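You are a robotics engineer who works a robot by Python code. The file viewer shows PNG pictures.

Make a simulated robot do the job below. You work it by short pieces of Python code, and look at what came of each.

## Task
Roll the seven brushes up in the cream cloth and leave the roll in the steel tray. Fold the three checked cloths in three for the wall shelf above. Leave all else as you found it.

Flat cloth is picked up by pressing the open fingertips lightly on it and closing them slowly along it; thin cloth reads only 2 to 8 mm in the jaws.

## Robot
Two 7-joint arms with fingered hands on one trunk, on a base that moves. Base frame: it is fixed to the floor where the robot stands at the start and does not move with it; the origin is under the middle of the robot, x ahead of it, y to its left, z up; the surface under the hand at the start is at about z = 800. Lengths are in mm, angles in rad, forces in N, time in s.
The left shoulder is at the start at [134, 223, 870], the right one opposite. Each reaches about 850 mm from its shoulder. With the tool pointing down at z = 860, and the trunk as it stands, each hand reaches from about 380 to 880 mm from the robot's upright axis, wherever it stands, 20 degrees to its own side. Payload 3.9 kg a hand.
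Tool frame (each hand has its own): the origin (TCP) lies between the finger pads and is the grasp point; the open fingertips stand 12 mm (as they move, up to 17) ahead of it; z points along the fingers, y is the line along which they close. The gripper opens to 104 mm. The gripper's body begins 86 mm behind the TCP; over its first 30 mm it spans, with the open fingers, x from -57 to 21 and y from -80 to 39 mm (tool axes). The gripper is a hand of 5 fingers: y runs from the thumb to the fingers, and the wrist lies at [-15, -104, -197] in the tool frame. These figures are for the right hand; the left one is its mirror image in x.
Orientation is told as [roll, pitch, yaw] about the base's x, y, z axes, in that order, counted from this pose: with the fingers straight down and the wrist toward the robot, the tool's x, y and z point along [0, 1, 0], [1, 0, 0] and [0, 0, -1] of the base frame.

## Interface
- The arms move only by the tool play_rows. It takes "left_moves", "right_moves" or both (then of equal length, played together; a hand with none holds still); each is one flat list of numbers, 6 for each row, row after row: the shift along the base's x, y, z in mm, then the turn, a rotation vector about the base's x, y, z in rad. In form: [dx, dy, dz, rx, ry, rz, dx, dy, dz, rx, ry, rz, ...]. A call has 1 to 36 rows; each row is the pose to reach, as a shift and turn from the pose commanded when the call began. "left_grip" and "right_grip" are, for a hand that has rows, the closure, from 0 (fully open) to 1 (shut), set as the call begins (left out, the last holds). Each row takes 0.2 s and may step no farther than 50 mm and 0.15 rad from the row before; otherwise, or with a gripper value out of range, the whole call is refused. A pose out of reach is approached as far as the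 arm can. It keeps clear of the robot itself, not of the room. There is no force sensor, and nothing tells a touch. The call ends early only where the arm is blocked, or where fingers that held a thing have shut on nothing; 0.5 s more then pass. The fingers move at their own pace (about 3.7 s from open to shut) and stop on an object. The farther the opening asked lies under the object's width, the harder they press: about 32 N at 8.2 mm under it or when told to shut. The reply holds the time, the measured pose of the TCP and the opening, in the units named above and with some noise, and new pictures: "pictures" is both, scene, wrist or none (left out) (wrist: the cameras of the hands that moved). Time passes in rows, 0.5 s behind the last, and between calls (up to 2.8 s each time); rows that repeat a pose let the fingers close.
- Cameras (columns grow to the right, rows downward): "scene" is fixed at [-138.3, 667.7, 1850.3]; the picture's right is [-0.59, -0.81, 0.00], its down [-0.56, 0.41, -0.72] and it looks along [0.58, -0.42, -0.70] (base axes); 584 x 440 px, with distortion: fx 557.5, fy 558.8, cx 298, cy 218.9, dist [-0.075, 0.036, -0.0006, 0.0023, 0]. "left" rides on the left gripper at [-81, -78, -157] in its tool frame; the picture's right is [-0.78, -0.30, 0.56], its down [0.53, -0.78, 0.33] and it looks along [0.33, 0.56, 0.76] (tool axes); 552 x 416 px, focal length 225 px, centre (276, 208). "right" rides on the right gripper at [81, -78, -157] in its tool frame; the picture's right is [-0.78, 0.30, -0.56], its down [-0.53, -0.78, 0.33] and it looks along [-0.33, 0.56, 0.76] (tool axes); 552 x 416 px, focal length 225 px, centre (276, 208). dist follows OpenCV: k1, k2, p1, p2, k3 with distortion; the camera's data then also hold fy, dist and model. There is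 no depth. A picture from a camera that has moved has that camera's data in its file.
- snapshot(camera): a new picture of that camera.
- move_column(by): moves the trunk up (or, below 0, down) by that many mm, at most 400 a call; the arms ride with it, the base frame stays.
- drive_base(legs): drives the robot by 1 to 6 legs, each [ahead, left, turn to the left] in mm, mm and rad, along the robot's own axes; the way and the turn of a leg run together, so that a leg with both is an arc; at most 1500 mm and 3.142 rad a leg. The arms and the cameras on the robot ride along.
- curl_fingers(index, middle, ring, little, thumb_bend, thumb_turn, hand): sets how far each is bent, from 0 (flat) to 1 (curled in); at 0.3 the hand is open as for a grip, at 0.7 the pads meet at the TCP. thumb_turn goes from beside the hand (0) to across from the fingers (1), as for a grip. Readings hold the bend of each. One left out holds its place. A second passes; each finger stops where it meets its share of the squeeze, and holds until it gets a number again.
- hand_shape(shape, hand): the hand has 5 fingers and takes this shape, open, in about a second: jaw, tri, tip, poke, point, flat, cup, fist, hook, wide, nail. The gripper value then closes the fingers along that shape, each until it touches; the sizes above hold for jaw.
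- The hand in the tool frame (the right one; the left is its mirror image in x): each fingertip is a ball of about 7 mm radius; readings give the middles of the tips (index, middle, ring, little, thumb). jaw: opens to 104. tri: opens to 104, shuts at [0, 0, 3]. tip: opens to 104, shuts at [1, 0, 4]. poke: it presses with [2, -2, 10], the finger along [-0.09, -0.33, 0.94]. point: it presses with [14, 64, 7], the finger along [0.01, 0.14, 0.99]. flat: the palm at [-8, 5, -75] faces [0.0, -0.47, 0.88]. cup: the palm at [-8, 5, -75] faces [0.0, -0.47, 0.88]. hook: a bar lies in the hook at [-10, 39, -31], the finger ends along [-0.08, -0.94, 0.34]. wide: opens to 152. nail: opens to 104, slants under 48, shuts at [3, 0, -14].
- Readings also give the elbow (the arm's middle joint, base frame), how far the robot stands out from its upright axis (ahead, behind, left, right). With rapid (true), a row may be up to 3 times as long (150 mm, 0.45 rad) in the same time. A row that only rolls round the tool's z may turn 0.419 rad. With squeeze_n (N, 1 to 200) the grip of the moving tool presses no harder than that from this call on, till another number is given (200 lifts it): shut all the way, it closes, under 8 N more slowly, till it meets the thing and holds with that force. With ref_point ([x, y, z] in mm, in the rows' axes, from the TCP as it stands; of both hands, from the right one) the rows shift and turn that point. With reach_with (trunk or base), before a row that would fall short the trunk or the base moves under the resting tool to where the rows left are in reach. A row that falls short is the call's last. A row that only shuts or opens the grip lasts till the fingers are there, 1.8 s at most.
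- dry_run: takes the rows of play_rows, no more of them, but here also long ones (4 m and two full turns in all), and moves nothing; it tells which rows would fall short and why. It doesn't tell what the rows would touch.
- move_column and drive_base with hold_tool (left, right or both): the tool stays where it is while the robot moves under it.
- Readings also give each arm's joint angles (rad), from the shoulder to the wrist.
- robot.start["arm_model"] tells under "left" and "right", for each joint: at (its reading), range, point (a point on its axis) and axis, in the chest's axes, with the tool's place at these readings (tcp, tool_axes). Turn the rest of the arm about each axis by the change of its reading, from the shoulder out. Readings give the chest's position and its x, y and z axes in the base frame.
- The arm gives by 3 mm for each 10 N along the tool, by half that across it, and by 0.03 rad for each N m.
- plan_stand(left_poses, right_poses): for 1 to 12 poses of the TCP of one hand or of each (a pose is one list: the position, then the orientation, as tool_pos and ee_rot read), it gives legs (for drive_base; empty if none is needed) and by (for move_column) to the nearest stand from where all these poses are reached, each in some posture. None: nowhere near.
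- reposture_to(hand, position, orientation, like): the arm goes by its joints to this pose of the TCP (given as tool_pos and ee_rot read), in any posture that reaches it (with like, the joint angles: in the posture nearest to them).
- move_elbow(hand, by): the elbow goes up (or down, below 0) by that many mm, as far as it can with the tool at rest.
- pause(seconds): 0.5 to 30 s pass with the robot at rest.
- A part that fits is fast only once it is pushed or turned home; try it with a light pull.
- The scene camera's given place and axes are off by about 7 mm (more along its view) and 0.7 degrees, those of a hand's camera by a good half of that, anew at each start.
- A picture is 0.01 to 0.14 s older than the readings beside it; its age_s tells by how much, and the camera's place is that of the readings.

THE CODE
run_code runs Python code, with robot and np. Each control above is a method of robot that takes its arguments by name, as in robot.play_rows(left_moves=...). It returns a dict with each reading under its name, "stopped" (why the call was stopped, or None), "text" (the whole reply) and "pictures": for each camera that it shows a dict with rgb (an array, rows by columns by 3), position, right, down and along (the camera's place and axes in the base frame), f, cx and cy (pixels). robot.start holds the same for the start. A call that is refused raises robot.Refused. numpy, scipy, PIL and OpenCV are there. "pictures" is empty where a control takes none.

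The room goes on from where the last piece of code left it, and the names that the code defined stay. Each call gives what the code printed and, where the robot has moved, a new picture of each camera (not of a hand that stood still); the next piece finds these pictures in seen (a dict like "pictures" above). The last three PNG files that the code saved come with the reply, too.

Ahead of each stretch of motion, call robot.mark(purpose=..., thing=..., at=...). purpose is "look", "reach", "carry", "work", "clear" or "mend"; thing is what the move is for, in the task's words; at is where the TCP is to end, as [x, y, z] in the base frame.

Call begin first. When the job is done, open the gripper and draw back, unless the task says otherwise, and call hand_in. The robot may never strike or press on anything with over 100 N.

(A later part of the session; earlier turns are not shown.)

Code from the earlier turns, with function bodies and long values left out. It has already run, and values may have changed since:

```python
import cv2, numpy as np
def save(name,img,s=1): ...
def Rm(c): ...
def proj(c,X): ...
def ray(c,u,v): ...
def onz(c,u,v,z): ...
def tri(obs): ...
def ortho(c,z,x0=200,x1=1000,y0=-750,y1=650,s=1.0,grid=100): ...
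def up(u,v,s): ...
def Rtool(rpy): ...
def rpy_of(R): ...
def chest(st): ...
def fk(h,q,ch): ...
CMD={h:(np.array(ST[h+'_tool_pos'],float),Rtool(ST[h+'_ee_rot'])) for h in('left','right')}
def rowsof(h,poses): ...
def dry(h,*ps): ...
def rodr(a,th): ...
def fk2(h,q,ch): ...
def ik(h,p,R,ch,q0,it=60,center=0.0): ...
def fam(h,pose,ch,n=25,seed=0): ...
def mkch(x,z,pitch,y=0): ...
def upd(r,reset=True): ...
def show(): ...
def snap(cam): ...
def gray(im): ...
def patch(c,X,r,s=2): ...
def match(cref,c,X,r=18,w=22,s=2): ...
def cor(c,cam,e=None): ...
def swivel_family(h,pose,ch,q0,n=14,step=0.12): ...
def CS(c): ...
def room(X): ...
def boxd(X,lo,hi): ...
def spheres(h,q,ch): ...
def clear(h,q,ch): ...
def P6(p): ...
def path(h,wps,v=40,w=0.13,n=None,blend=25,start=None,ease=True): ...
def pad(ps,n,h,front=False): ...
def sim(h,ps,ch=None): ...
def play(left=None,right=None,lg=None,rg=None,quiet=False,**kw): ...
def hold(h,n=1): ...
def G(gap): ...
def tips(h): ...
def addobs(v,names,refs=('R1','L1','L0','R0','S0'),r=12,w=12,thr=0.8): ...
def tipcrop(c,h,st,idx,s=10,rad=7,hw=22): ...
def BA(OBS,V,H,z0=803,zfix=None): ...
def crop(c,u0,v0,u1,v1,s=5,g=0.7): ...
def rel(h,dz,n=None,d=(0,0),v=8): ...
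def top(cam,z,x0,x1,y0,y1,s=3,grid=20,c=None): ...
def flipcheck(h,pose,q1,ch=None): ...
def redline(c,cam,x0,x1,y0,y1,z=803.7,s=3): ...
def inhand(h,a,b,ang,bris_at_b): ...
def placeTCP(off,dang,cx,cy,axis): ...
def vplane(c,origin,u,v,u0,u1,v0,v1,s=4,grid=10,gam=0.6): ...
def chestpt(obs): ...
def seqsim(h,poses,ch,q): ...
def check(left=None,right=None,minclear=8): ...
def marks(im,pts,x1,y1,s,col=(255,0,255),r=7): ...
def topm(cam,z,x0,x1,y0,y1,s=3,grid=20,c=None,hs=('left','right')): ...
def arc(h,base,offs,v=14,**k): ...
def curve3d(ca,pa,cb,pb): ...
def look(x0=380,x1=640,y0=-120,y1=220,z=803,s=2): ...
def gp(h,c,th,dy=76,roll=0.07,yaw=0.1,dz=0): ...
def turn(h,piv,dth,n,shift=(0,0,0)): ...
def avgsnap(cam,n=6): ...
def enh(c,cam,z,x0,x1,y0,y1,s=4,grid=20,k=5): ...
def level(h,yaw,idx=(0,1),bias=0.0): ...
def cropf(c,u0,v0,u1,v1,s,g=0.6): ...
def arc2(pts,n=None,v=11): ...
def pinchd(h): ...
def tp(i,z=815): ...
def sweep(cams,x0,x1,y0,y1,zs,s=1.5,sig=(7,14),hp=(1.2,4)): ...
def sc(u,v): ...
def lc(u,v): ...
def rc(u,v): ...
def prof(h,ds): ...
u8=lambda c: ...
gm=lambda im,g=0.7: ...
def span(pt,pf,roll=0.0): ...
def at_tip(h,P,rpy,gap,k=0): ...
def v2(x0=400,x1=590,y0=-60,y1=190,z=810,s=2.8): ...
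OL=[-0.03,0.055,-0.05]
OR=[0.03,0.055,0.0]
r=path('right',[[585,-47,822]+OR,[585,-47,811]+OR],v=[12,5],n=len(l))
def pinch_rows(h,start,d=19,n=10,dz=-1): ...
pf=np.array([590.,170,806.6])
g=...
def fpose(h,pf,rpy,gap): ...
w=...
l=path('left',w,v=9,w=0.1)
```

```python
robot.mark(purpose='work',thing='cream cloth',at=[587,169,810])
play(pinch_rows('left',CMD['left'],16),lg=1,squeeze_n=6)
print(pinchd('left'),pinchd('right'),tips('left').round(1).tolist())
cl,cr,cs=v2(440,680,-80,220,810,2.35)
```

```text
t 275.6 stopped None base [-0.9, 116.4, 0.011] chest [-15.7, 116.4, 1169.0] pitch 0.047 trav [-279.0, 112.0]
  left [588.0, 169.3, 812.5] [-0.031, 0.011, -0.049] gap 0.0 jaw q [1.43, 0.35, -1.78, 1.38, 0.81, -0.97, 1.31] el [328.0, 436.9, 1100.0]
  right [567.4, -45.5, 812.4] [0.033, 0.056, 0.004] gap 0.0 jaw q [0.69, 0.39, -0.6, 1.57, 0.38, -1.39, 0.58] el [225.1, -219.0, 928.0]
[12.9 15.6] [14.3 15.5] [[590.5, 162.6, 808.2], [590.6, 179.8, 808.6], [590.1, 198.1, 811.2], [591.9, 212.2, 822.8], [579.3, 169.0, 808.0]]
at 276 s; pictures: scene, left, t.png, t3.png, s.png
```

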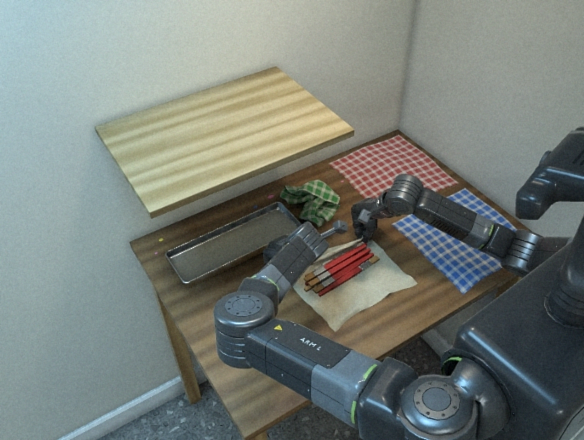

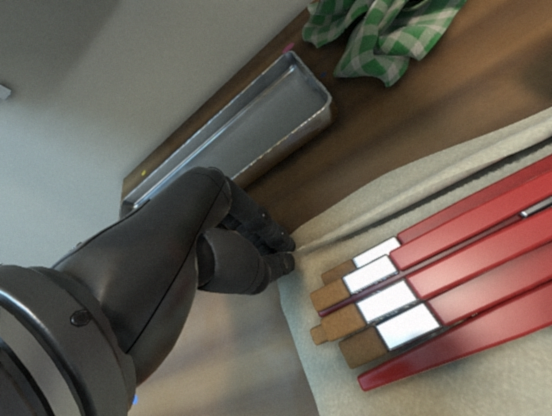

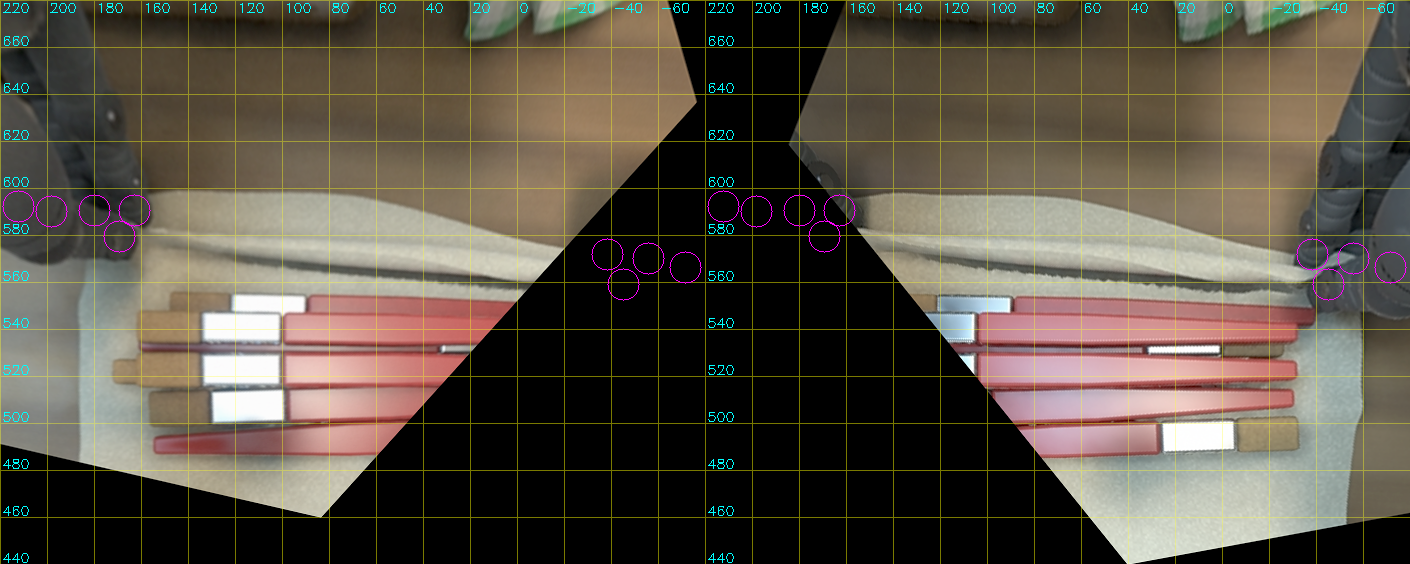

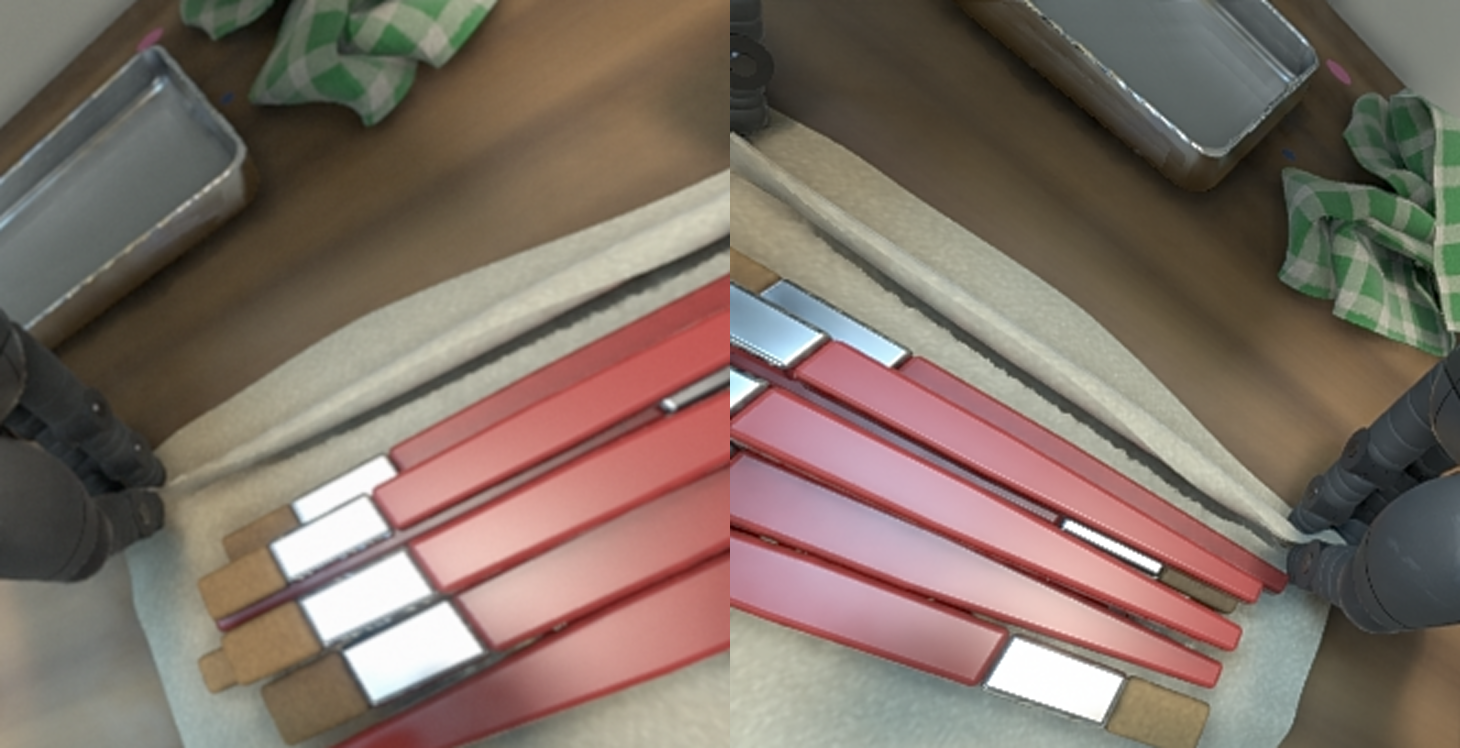

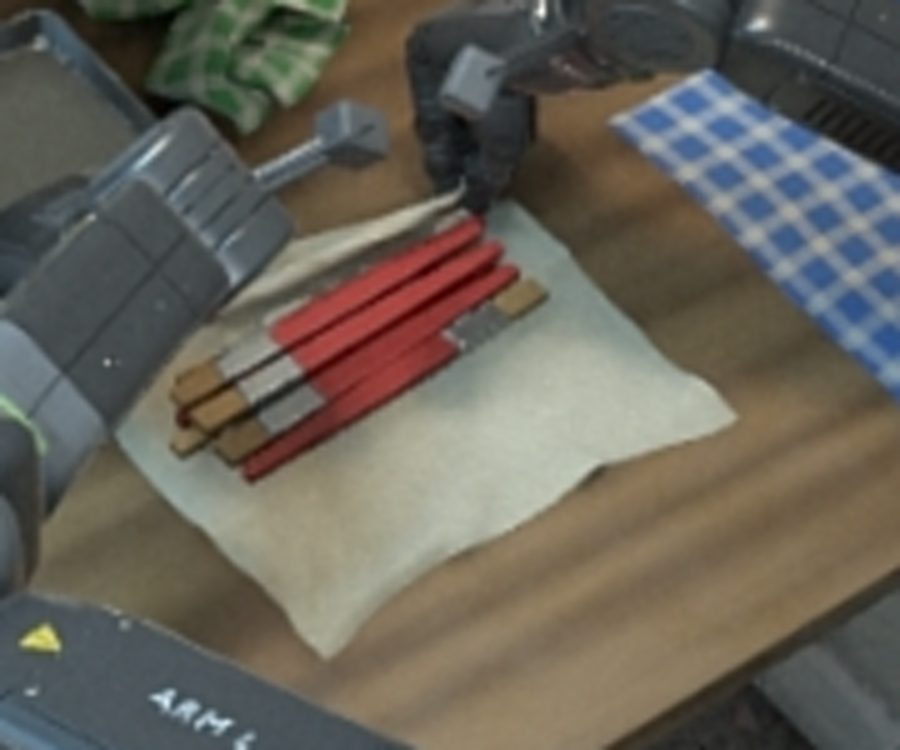

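```python
OL=[-0.03,0.0,-0.05];OR=[0.03,0.0,0.0]
l=path('left',[[584,169,822]+OL,[570,169,840]+OL,[545,168,851]+OL],v=9);r=path('right',[[565,-46,820]+OR,[556,-46,831]+OR,[540,-45,840]+OR],n=len(l))
if check(l,r):
    robot.mark(purpose='work',thing='cream cloth',at=[545,168,851])
    play(l,r,lg=1,rg=1,squeeze_n=12)
    print(pinchd('left'),pinchd('right'))
    cl,cr,cs=v2(400,640,-80,220,810,2.35)
```

```text
left 9 {'clear': (49, 'table', 'knuck'), 'err': np.float64(0.1), 'margin': np.float64(0.76), 'q': [1.49, 0.43, -1.77, 1.64, 0.79, -1.11, 1.41], 'el': [322.0, 462.0, 1122.0]}
right 9 {'clear': (46, 'table', 'knuck'), 'err': np.float64(0.1), 'margin': np.float64(0.54), 'q': [0.64, 0.44, -0.58, 1.77, 0.35, -1.47, 0.64], 'el': [211.0, -235.0, 924.0]}
['every row is in reach']
t 277.8 stopped None base [-0.9, 116.4, 0.011] chest [-14.5, 116.4, 1167.9] pitch 0.049 trav [-279.0, 112.0]
  left [544.1, 169.1, 848.9] [-0.03, 0.0, -0.049] gap 0.0 jaw q [1.49, 0.44, -1.78, 1.64, 0.78, -1.11, 1.42] el [322.0, 464.0, 1120.0]
  right [540.0, -44.5, 840.7] [0.028, 0.003, 0.004] gap 0.0 jaw q [0.64, 0.44, -0.58, 1.77, 0.35, -1.47, 0.63] el [209.0, -234.0, 922.0]
[13.6 15.6] [13.8 15.1]
at 278 s; pictures: scene, right, left, t.png, t3.png, s.png
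```

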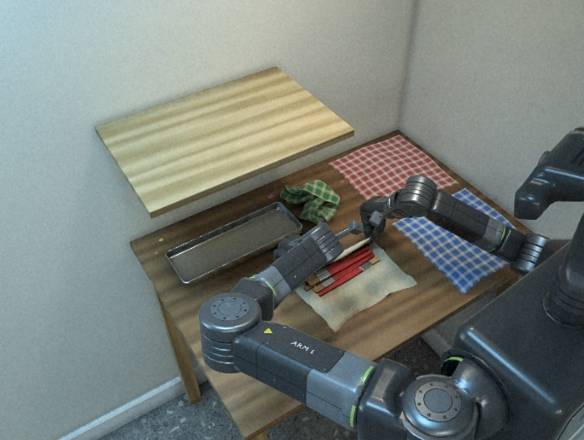

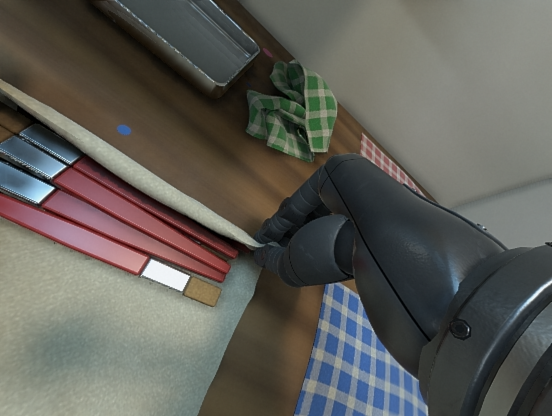

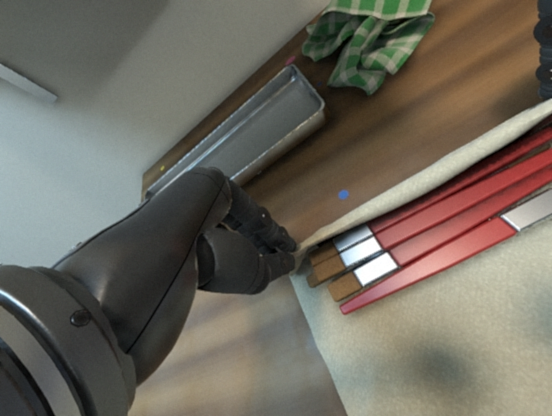

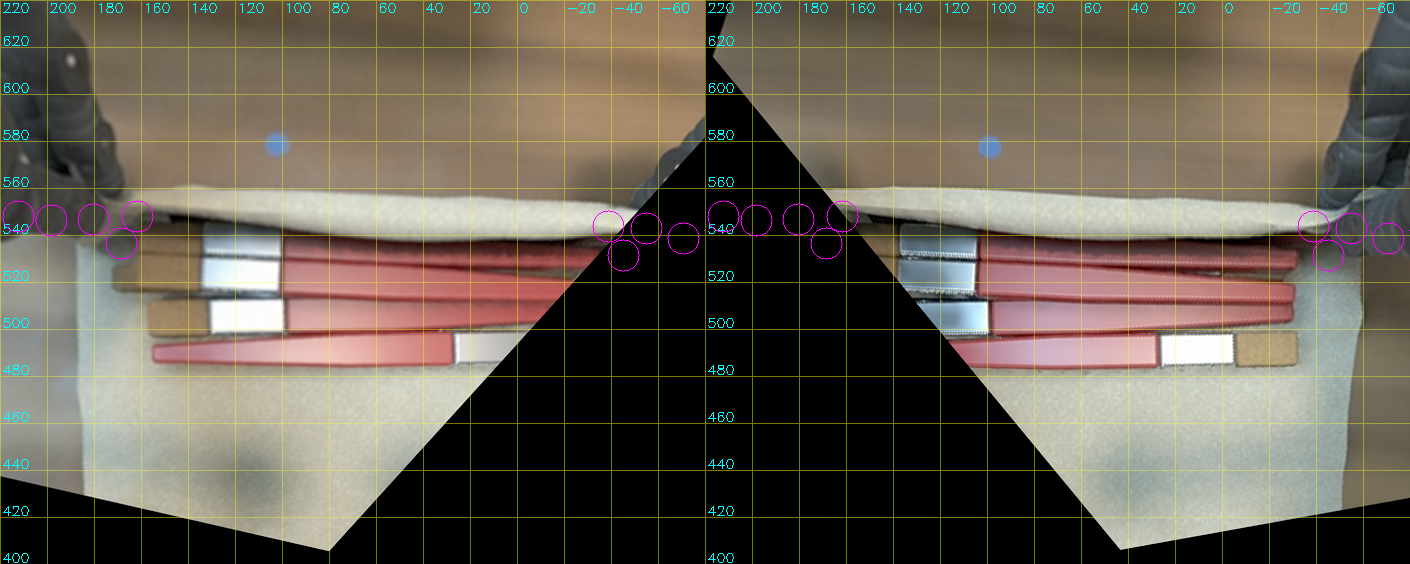

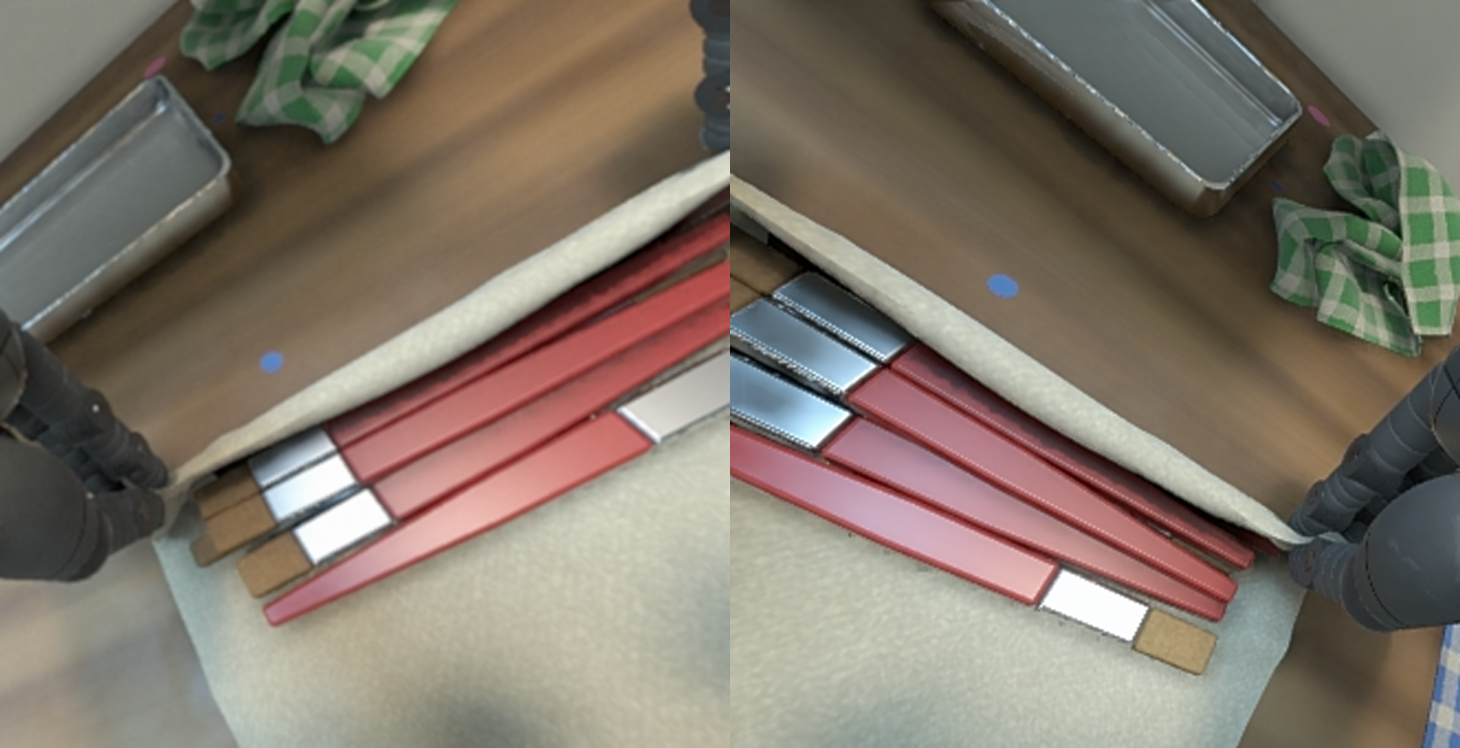

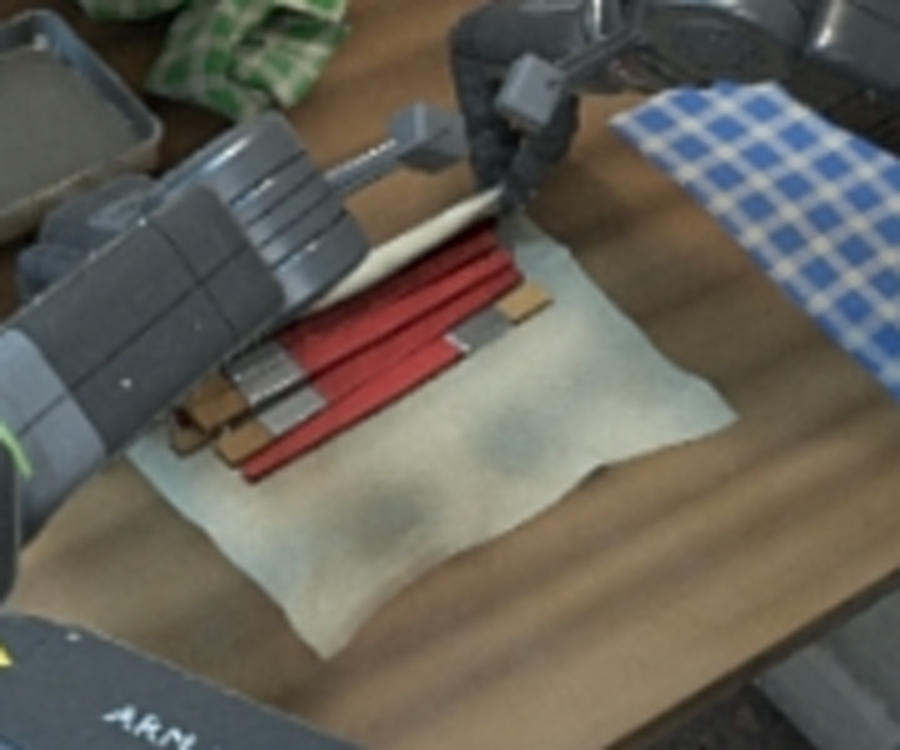

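```python
OL=[-0.03,0.0,-0.05];OR=[0.03,0.0,0.0]
l=path('left',[[528,168,852]+OL,[513,168,845]+OL],v=8);r=path('right',[[529,-45,842]+OR,[517,-45,839]+OR],n=len(l))
if check(l,r):
    robot.mark(purpose='work',thing='cream cloth',at=[513,168,845])
    play(l,r,quiet=True)
    cA=[snap('left'),snap('right')]
    l=prof('left',[(-2.8*min(i+1,5.5),0,0) for i in range(6)]);r=prof('right',[(-2.8*min(i+1,5.5),0,0) for i in range(6)])
    play(l,r,lg=G(30),rg=G(30))
    cl,cr,cs=v2(400,640,-80,220,820,2.35)
    save('s.png',np.hstack([crop(cA[0],220,60,552,380,2),crop(cA[1],0,60,332,380,2)]))
```

```text
left 6 {'clear': (79, 'table', 'knuck'), 'err': np.float64(0.1), 'margin': np.float64(0.75), 'q': [1.49, 0.47, -1.79, 1.76, 0.73, -1.17, 1.5], 'el': [318.0, 472.0, 1119.0]}
right 6 {'clear': (57, 'table', 'elbow'), 'err': np.float64(0.0), 'margin': np.float64(0.5), 'q': [0.59, 0.47, -0.58, 1.87, 0.34, -1.51, 0.67], 'el': [197.0, -243.0, 916.0]}
['every row is in reach']
t 281.0 stopped None base [-0.9, 116.4, 0.011] chest [-14.9, 116.3, 1167.7] pitch 0.049 trav [-279.0, 112.0]
  left [497.6, 168.8, 842.9] [-0.03, 0.0, -0.049] gap 31.4 jaw q [1.48, 0.48, -1.8, 1.82, 0.7, -1.2, 1.54] el [315.0, 477.0, 1116.0]
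  right [501.2, -44.5, 839.4] [0.028, 0.003, 0.005] gap 31.7 jaw q [0.56, 0.48, -0.57, 1.92, 0.33, -1.52, 0.68] el [186.0, -247.0, 913.0]
at 281 s; pictures: scene, right, left, t.png, t3.png, s.png
```

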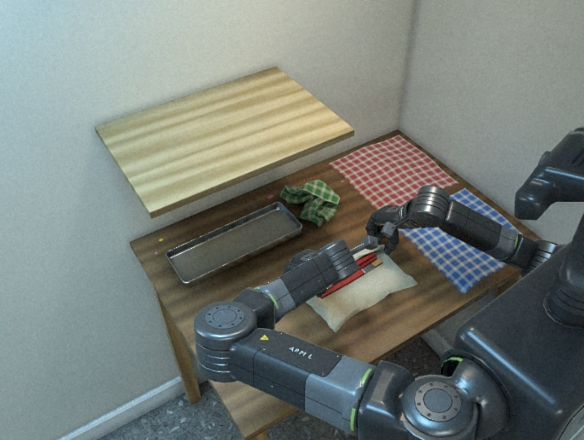

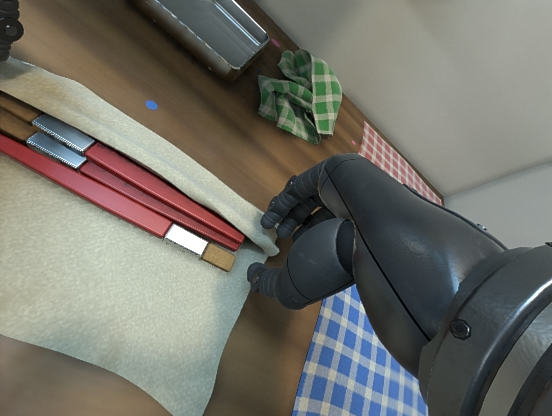

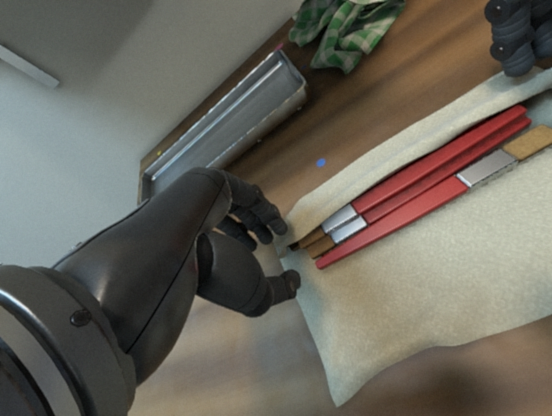

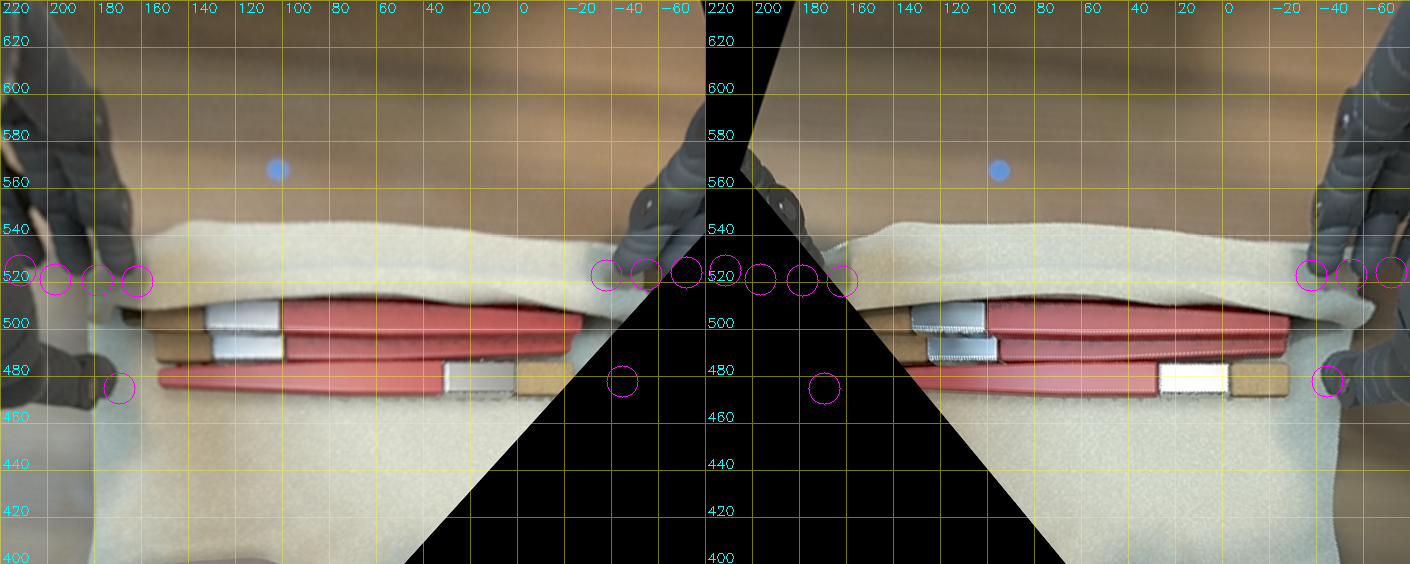

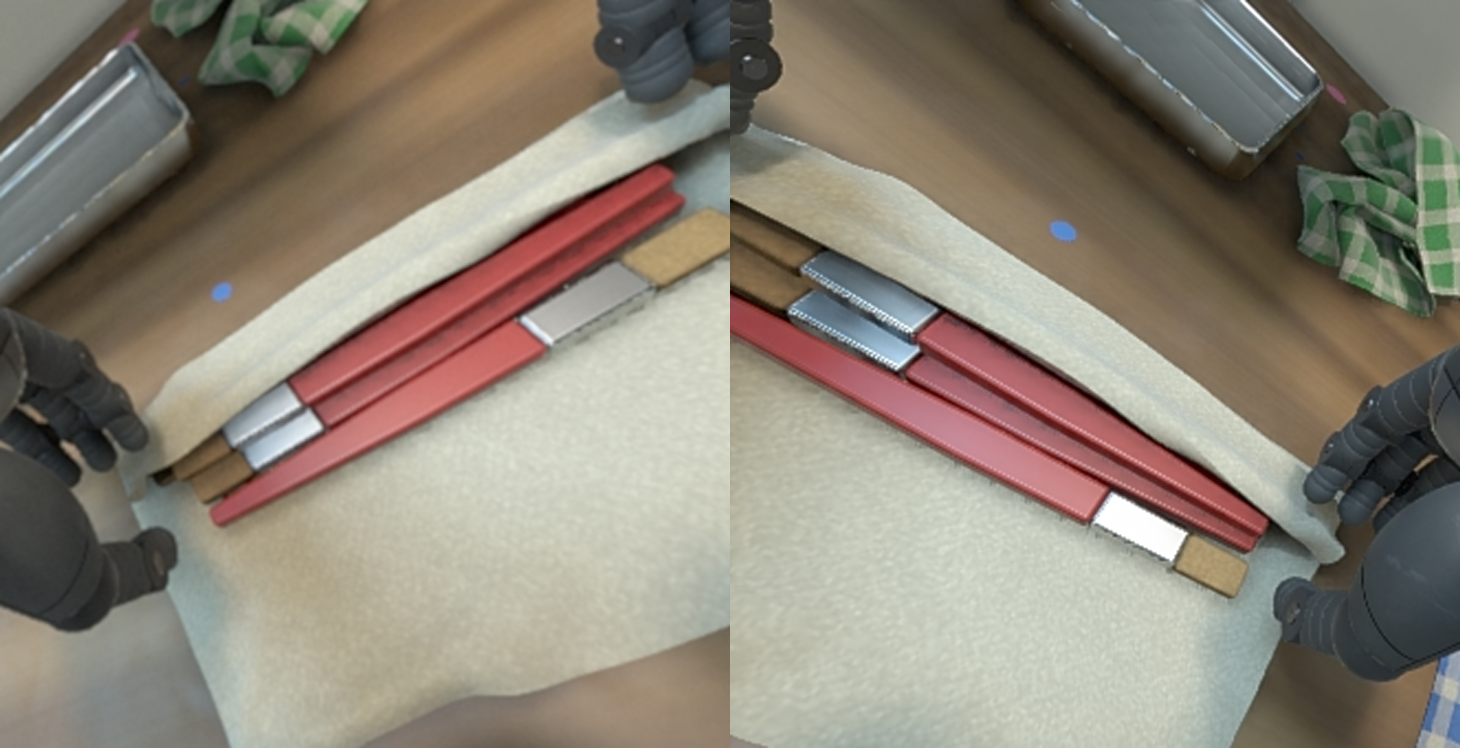

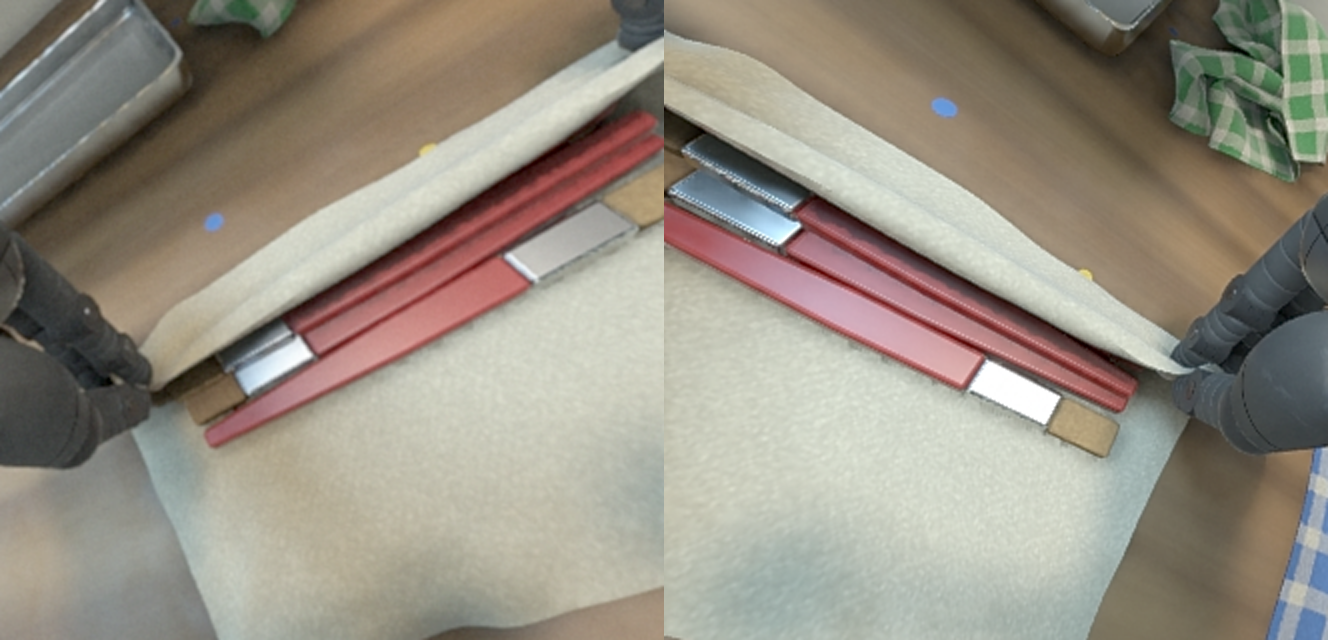

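```python
cr=avgsnap('right',12);cl=avgsnap('left',12);cs=avgsnap('scene',8)
R_=cor(cr,'right');L_=cor(cl,'left');S_=cor(cs,'scene')
zs=np.arange(796,860,1.0)
Z,Cn=sweep([R_,L_],460,570,-60,180,zs,s=2,sig=(4,16),hp=(0.8,2.5))
for y in (-25,-10,10,30,50,70,90,110,130,145):
    j=int((180-y)*2);print(y,[(x,int(Z[int((570-x)*2),j])) for x in range(478,556,4) if Cn[int((570-x)*2),j]>0.6])
save('t.png',np.vstack([gm(topm('left',826,470,570,-80,220,4,10,c=u8(cl))),gm(topm('right',826,470,570,-80,220,4,10,c=u8(cr)))]))
save('t3.png',np.hstack([cropf(cl,250,180,360,290,6,0.7),cropf(cr,200,180,310,290,6,0.7)]))
print(tips('left').round(1).tolist(),tips('right').round(1).tolist())
```

```text
-25 [(478, 810), (482, 805), (486, 812), (490, 807), (494, 805), (498, 848), (502, 840), (506, 832), (510, 825), (514, 819), (518, 813), (522, 806), (526, 799), (530, 796), (534, 822), (538, 815), (542, 809), (546, 802), (550, 806), (554, 801)]
-10 [(478, 832), (482, 808), (486, 808), (490, 808), (494, 858), (498, 822), (502, 821), (506, 836), (510, 830), (514, 823), (518, 816), (522, 809), (526, 802), (530, 832), (534, 818), (538, 825), (542, 819), (546, 814), (550, 809), (554, 854)]
10 [(478, 836), (482, 808), (486, 808), (490, 844), (494, 837), (498, 830), (502, 823), (506, 841), (510, 834), (514, 826), (518, 818), (522, 810), (526, 802), (530, 796), (534, 826), (538, 825), (542, 822), (546, 818), (550, 812), (554, 857)]
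30 [(478, 852), (482, 859), (486, 853), (490, 846), (494, 839), (498, 832), (502, 825), (506, 843), (510, 833), (514, 797), (518, 819), (522, 812), (526, 804), (530, 834), (534, 830), (538, 830), (542, 827), (546, 819), (550, 803), (554, 798)]
50 [(478, 817), (482, 809), (486, 854), (490, 847), (494, 834), (498, 833), (502, 825), (506, 816), (510, 837), (514, 831), (518, 822), (522, 815), (526, 841), (530, 836), (534, 832), (538, 829), (542, 829), (546, 824), (550, 818), (554, 813)]
70 [(478, 824), (482, 814), (486, 801), (490, 822), (494, 837), (498, 833), (502, 826), (506, 818), (510, 810), (514, 831), (518, 824), (522, 816), (526, 807), (530, 800), (534, 831), (538, 826), (542, 819), (546, 814), (550, 819), (554, 813)]
90 [(478, 822), (482, 813), (486, 801), (490, 796), (494, 811), (498, 859), (502, 852), (506, 845), (510, 838), (514, 831), (518, 822), (522, 813), (526, 805), (530, 797), (534, 842), (538, 837), (542, 818), (546, 813), (550, 819), (554, 813)]
110 [(478, 817), (482, 811), (486, 801), (490, 796), (494, 812), (498, 857), (502, 850), (506, 844), (510, 837), (514, 830), (518, 819), (522, 812), (526, 842), (530, 837), (534, 831), (538, 826), (542, 818), (546, 813), (550, 854), (554, 813)]
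130 [(478, 796), (482, 814), (486, 801), (490, 796), (494, 810), (498, 854), (502, 845), (506, 838), (510, 830), (514, 828), (518, 815), (522, 805), (526, 799), (530, 796), (534, 829), (538, 824), (542, 819), (546, 814), (550, 808), (554, 802)]
145 [(486, 801), (490, 796), (494, 809), (498, 807), (502, 821), (506, 831), (510, 826), (514, 817), (518, 812), (522, 803), (526, 797), (534, 858), (538, 819), (542, 817), (546, 814), (550, 812), (554, 812)]
[[520.4, 161.5, 839.1], [520.8, 178.3, 838.1], [521.0, 196.3, 841.1], [524.9, 211.3, 853.5], [474.6, 169.3, 840.0]] [[522.8, -38.2, 835.5], [523.2, -54.9, 836.5], [524.2, -71.9, 837.6], [526.0, -87.2, 850.0], [477.5, -44.9, 836.9]]
at 281 s; pictures: t.png, t3.png
```

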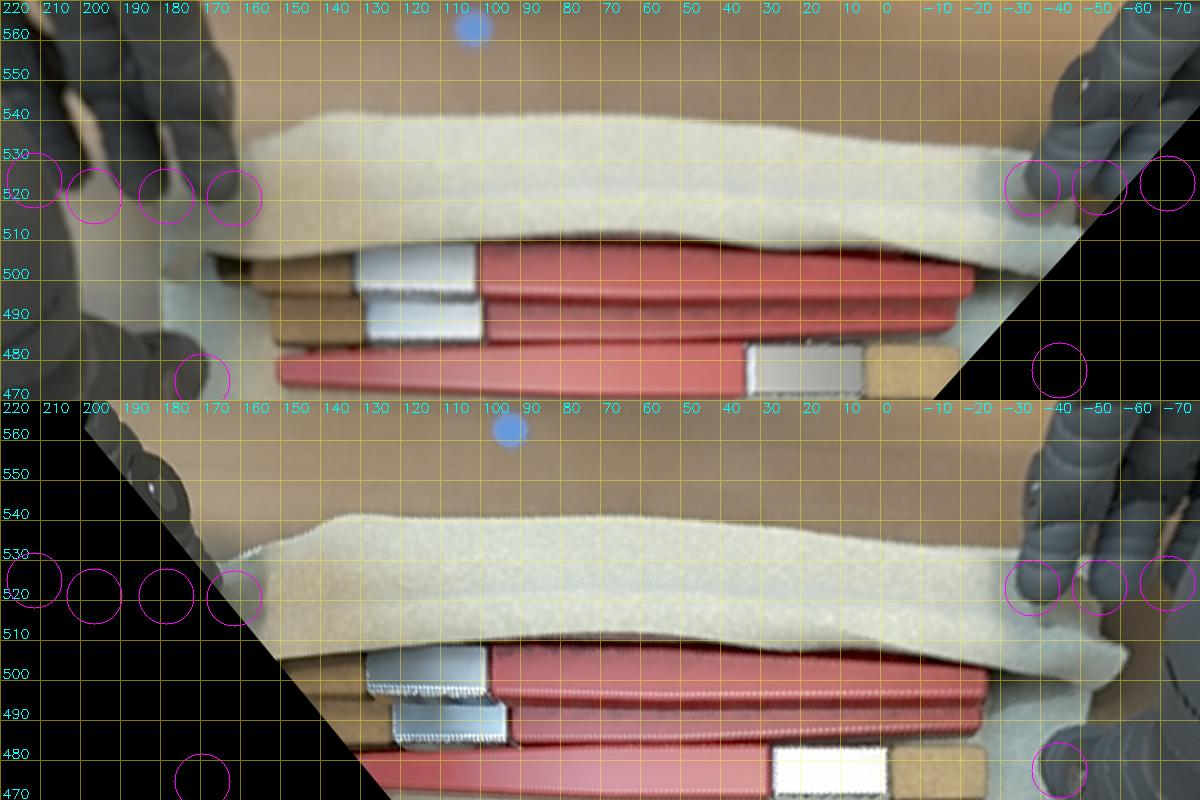

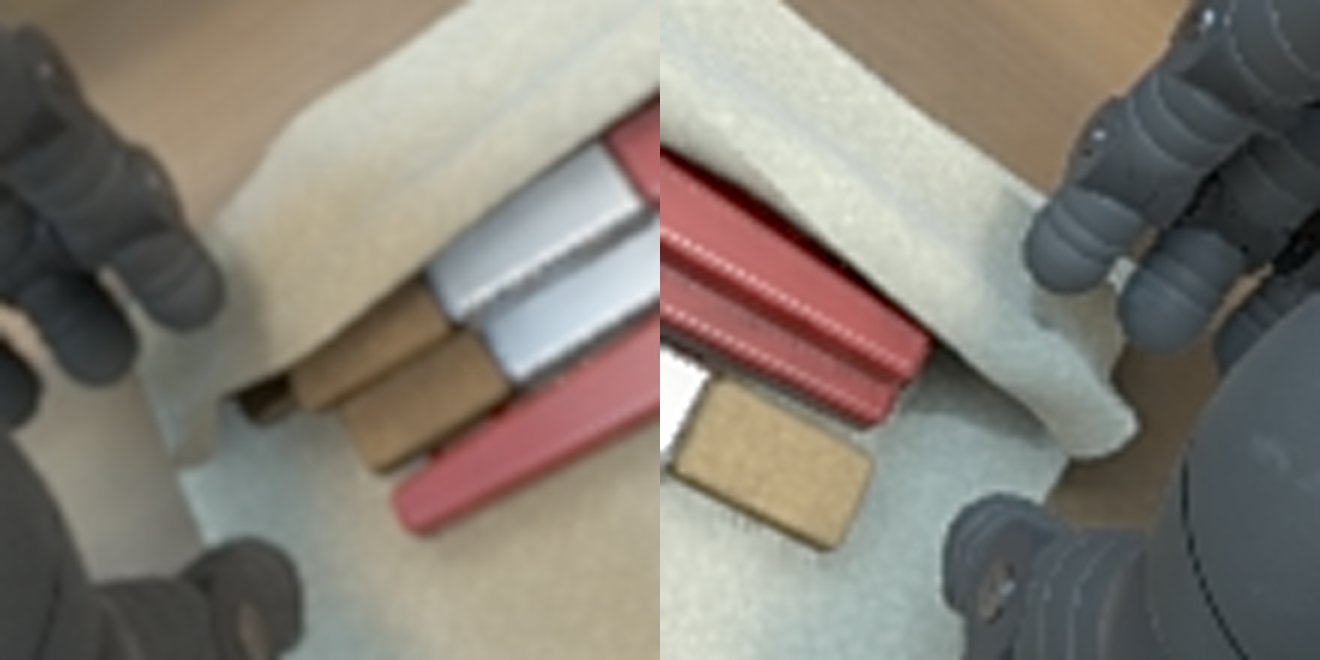

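```python
OL=[-0.06,0.33,-0.12];OR=[0.07,0.33,0.12]
l=path('left',[fpose('left',[530,165,848],[-0.04,0.1,-0.07],40),fpose('left',[562,140,842],OL,44)],v=14,w=0.08)
r=path('right',[fpose('right',[530,-44,847],[0.04,0.1,0.04],40),fpose('right',[562,-18,842],OR,44)],n=len(l))
def camdist(l,r): return min(np.linalg.norm((a[0]+a[1]@[-81,-78,-157])-(b[0]+b[1]@[81,-78,-157])) for a,b in zip(l,r))
print(camdist(l,r))
if camdist(l,r)>42 and check(l,r):
    robot.mark(purpose='work',thing='cream cloth',at=list(map(float,l[-1][0].round())))
    play(l,r,lg=G(44),rg=G(44))
    cr2=avgsnap('right',10);cl2=avgsnap('left',10)
    save('t.png',np.vstack([gm(topm('left',826,470,570,-80,220,4,10,c=u8(cl2))),gm(topm('right',826,470,570,-80,220,4,10,c=u8(cr2)))]))
    for A,B in((L_,cor(cl2,'left')),(R_,cor(cr2,'right'))):
        Z,Cn=sweep([A,B],460,570,-60,180,zs,s=2,sig=(4,16),hp=(0.8,2.5));print(A['position'].round(),B['position'].round())
        for y in (-10,20,50,80,110,135):
            j=int((180-y)*2);print(y,[(x,int(Z[int((570-x)*2),j])) for x in range(482,552,5) if Cn[int((570-x)*2),j]>0.6])
```

```text
24.744801960453543
at 281 s; pictures: none, as the robot has not moved
```

```python
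OL=[-0.09,0.3,-0.3];OR=[0.1,0.3,0.28]
l=path('left',[fpose('left',[530,165,848],[-0.05,0.1,-0.15],40),fpose('left',[562,142,842],OL,44)],v=14,w=0.08)
r=path('right',[fpose('right',[530,-44,847],[0.05,0.1,0.12],40),fpose('right',[562,-20,842],OR,44)],n=len(l))
print(camdist(l,r))
if camdist(l,r)>44 and check(l,r):
    robot.mark(purpose='work',thing='cream cloth',at=list(map(float,l[-1][0].round())))
    play(l,r,lg=G(44),rg=G(44))
    cr2=avgsnap('right',10);cl2=avgsnap('left',10)
    save('t.png',np.vstack([gm(topm('left',826,470,570,-80,220,4,10,c=u8(cl2))),gm(topm('right',826,470,570,-80,220,4,10,c=u8(cr2)))]))
    for A,B in((L_,cor(cl2,'left')),(R_,cor(cr2,'right'))):
        Z,Cn=sweep([A,B],460,570,-60,180,zs,s=2,sig=(4,16),hp=(0.8,2.5));print(A['position'].round(),B['position'].round())
        for y in (-10,20,50,80,110,135):
            j=int((180-y)*2);print(y,[(x,int(Z[int((570-x)*2),j])) for x in range(482,552,5) if Cn[int((570-x)*2),j]>0.6])
```

```text
62.19973906932845
left 7 {'clear': (45, 'shelf', 'wrist'), 'err': np.float64(0.0), 'margin': np.float64(0.71), 'q': [1.53, 0.34, -1.73, 1.37, 1.33, -1.07, 0.83], 'el': [334.0, 434.0, 1133.0]}
right 7 {'clear': (59, 'table', 'elbow'), 'err': np.float64(0.4), 'margin': np.float64(0.36), 'q': [0.85, 0.37, -0.58, 1.5, 0.71, -1.65, 0.34], 'el': [262.0, -213.0, 959.0]}
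['every row is in reach']
t 283.2 stopped None base [-0.9, 116.4, 0.011] chest [-14.1, 116.3, 1168.3] pitch 0.049 trav [-279.0, 112.0]
  left [535.5, 148.5, 852.6] [-0.094, 0.298, -0.3] gap 43.8 jaw q [1.52, 0.35, -1.73, 1.37, 1.32, -1.06, 0.84] el [333.0, 437.0, 1131.0]
  right [535.1, -24.8, 855.1] [0.098, 0.302, 0.279] gap 44.2 jaw q [0.85, 0.38, -0.6, 1.51, 0.71, -1.64, 0.35] el [260.0, -214.0, 960.0]
[ 419.   98. 1002.] [ 494.   94. 1031.]
-10 [(487, 809), (492, 859), (497, 818), (502, 816), (507, 824), (512, 824), (517, 825), (522, 824), (537, 815), (542, 810), (547, 809)]
20 [(482, 842), (487, 809), (492, 808), (497, 813), (502, 815), (507, 823), (512, 822), (517, 828), (522, 827), (527, 822), (537, 816), (542, 813), (547, 811)]
50 [(482, 804), (487, 808), (492, 831), (497, 810), (502, 813), (507, 824), (512, 823), (517, 823), (522, 827), (527, 824), (537, 816), (542, 814), (547, 812)]
80 [(482, 806), (487, 808), (492, 833), (497, 811), (502, 813), (507, 813), (512, 820), (517, 821), (522, 827), (527, 841), (537, 816), (542, 857), (547, 811)]
110 [(482, 805), (487, 809), (492, 808), (497, 811), (502, 813), (507, 814), (512, 814), (517, 814), (522, 826), (527, 842), (537, 817), (547, 812)]
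135 [(482, 803), (487, 811), (497, 812), (502, 813), (517, 813), (522, 826), (527, 840), (547, 813)]
[424.  24. 995.] [ 493.   24. 1030.]
-10 [(482, 807), (487, 811), (502, 815), (507, 824), (512, 824), (517, 827), (522, 823), (532, 818), (537, 816), (542, 810), (547, 810)]
20 [(482, 808), (487, 810), (492, 807), (497, 812), (502, 814), (507, 821), (512, 821), (517, 829), (522, 827), (527, 820), (532, 818), (537, 817), (542, 813), (547, 812)]
50 [(482, 806), (487, 810), (492, 833), (497, 812), (502, 848), (507, 822), (512, 824), (517, 828), (522, 827), (527, 823), (537, 816), (542, 815), (547, 813)]
80 [(482, 806), (487, 809), (492, 808), (497, 812), (502, 814), (507, 826), (512, 825), (517, 824), (522, 828), (527, 841), (537, 817), (542, 815), (547, 812)]
110 [(487, 810), (492, 807), (502, 815), (507, 826), (512, 825), (517, 829), (522, 828), (527, 842), (532, 820), (537, 818), (547, 813)]
135 [(507, 825), (512, 824), (517, 816), (542, 817), (547, 815)]
at 283 s; pictures: scene, right, left, t.png
```

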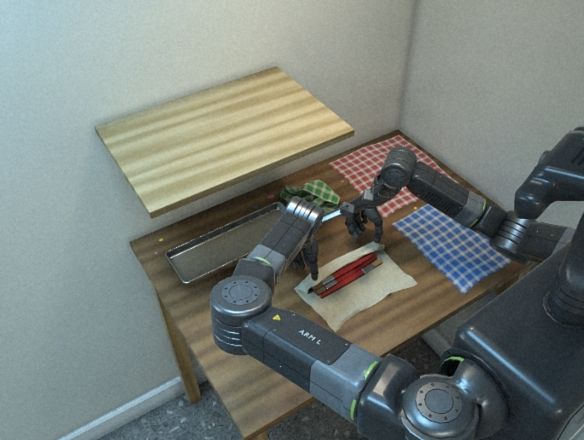

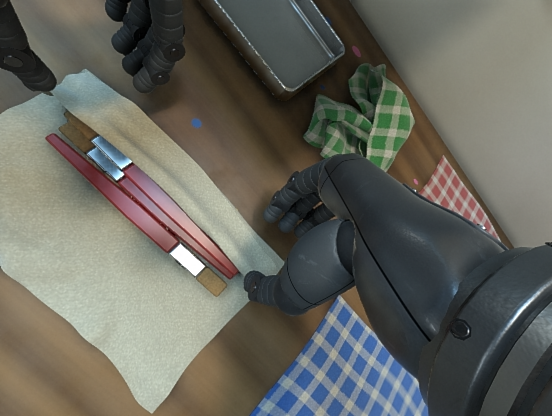

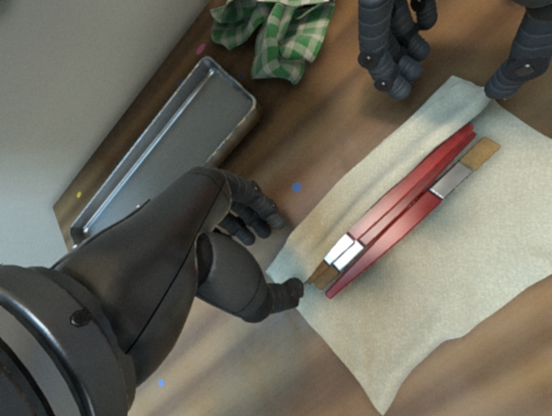

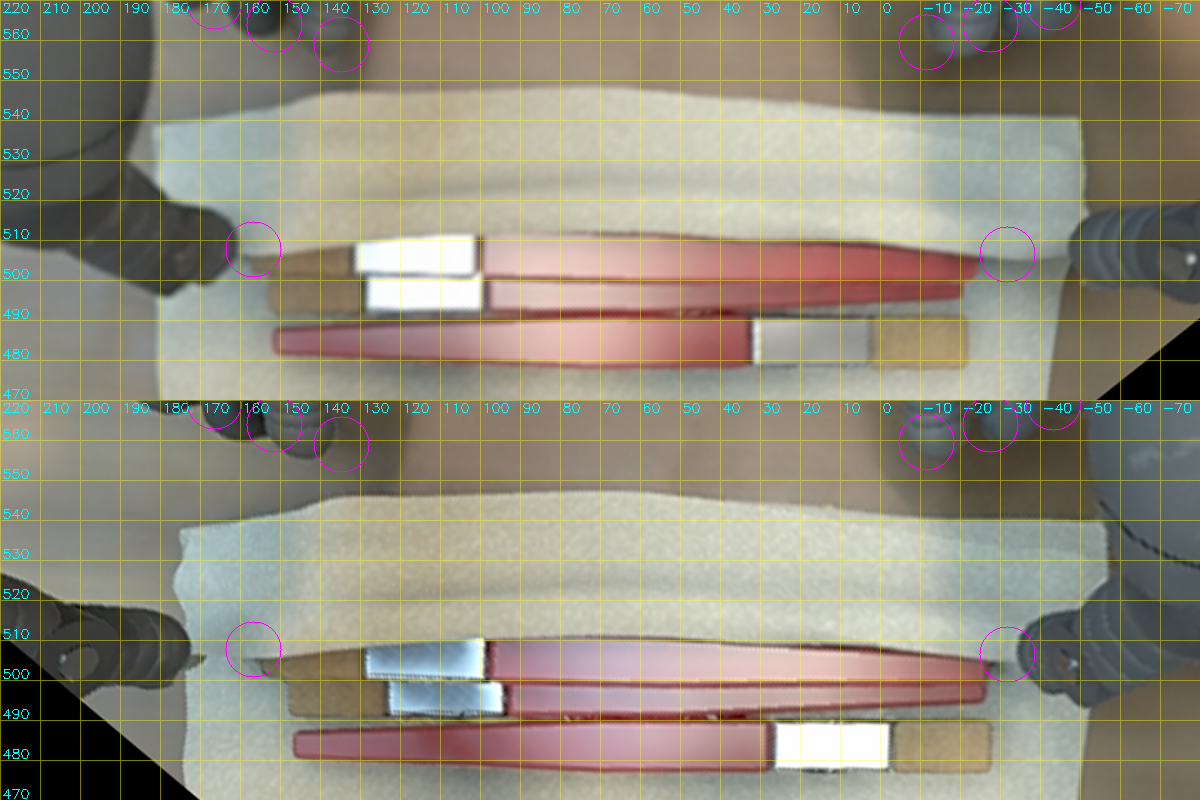

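```python
print(tips('left').round(1).tolist(),tips('right').round(1).tolist())
def scoop(h,y,O,dz):
    pts=[(567,822),(566,809),(551,808.6),(549,816),(546,826),(538,832.5),(522,834.5),(505,832),(490,825.5),(476,820),(462,815)]
    return [fpose(h,[x,y,z+dz],O,44) for x,z in pts]
l=path('left',scoop('left',142,OL,0.2),v=[12,7,7,6,6,7,9,9,9,9,9]);r=path('right',scoop('right',-20,OR,0.2),v=[12,7,7,6,6,7,9,9,9,9,9],n=len(l))
k=[i for i,p in enumerate(l) if (p[0]+p[1]@[2.5,29,3.9])[0]<540][0]
print(len(l),k)
if check(l,r):
    robot.mark(purpose='work',thing='cream cloth',at=list(map(float,l[-1][0].round())))
    play(l[:k+1],r[:k+1]);LR=(l[k+1:],r[k+1:])
    cl,cr,cs=v2(400,640,-80,220,820,2.35)
```

```text
[[558.8, 134.7, 840.8], [563.8, 151.3, 840.0], [569.7, 166.5, 840.1], [578.6, 181.6, 850.9], [507.6, 156.6, 858.3]] [[559.3, -11.5, 843.1], [563.9, -27.6, 843.0], [569.4, -43.4, 842.6], [578.4, -58.9, 853.2], [506.3, -31.8, 861.3]]
22 11
left 22 {'clear': (48, 'shelf', 'wrist'), 'err': np.float64(0.2), 'margin': np.float64(0.72), 'q': [1.5, 0.46, -1.8, 1.78, 1.11, -1.09, 1.19], 'el': [320.0, 471.0, 1124.0]}
right 22 {'clear': (48, 'table', 'knuck'), 'err': np.float64(0.3), 'margin': np.float64(0.31), 'q': [0.6, 0.5, -0.58, 1.91, 0.69, -1.69, 0.51], 'el': [196.0, -252.0, 921.0]}
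['every row is in reach']
t 286.1 stopped None base [-0.9, 116.4, 0.011] chest [-14.3, 116.3, 1167.8] pitch 0.049 trav [-279.0, 112.0]
  left [508.7, 148.5, 843.2] [-0.094, 0.297, -0.3] gap 43.8 jaw q [1.52, 0.39, -1.76, 1.5, 1.26, -1.05, 0.95] el [329.0, 449.0, 1128.0]
  right [508.7, -25.4, 845.8] [0.098, 0.302, 0.278] gap 44.2 jaw q [0.78, 0.41, -0.59, 1.62, 0.7, -1.65, 0.39] el [242.0, -225.0, 946.0]
at 286 s; pictures: scene, right, left, t.png, t3.png, s.png
```

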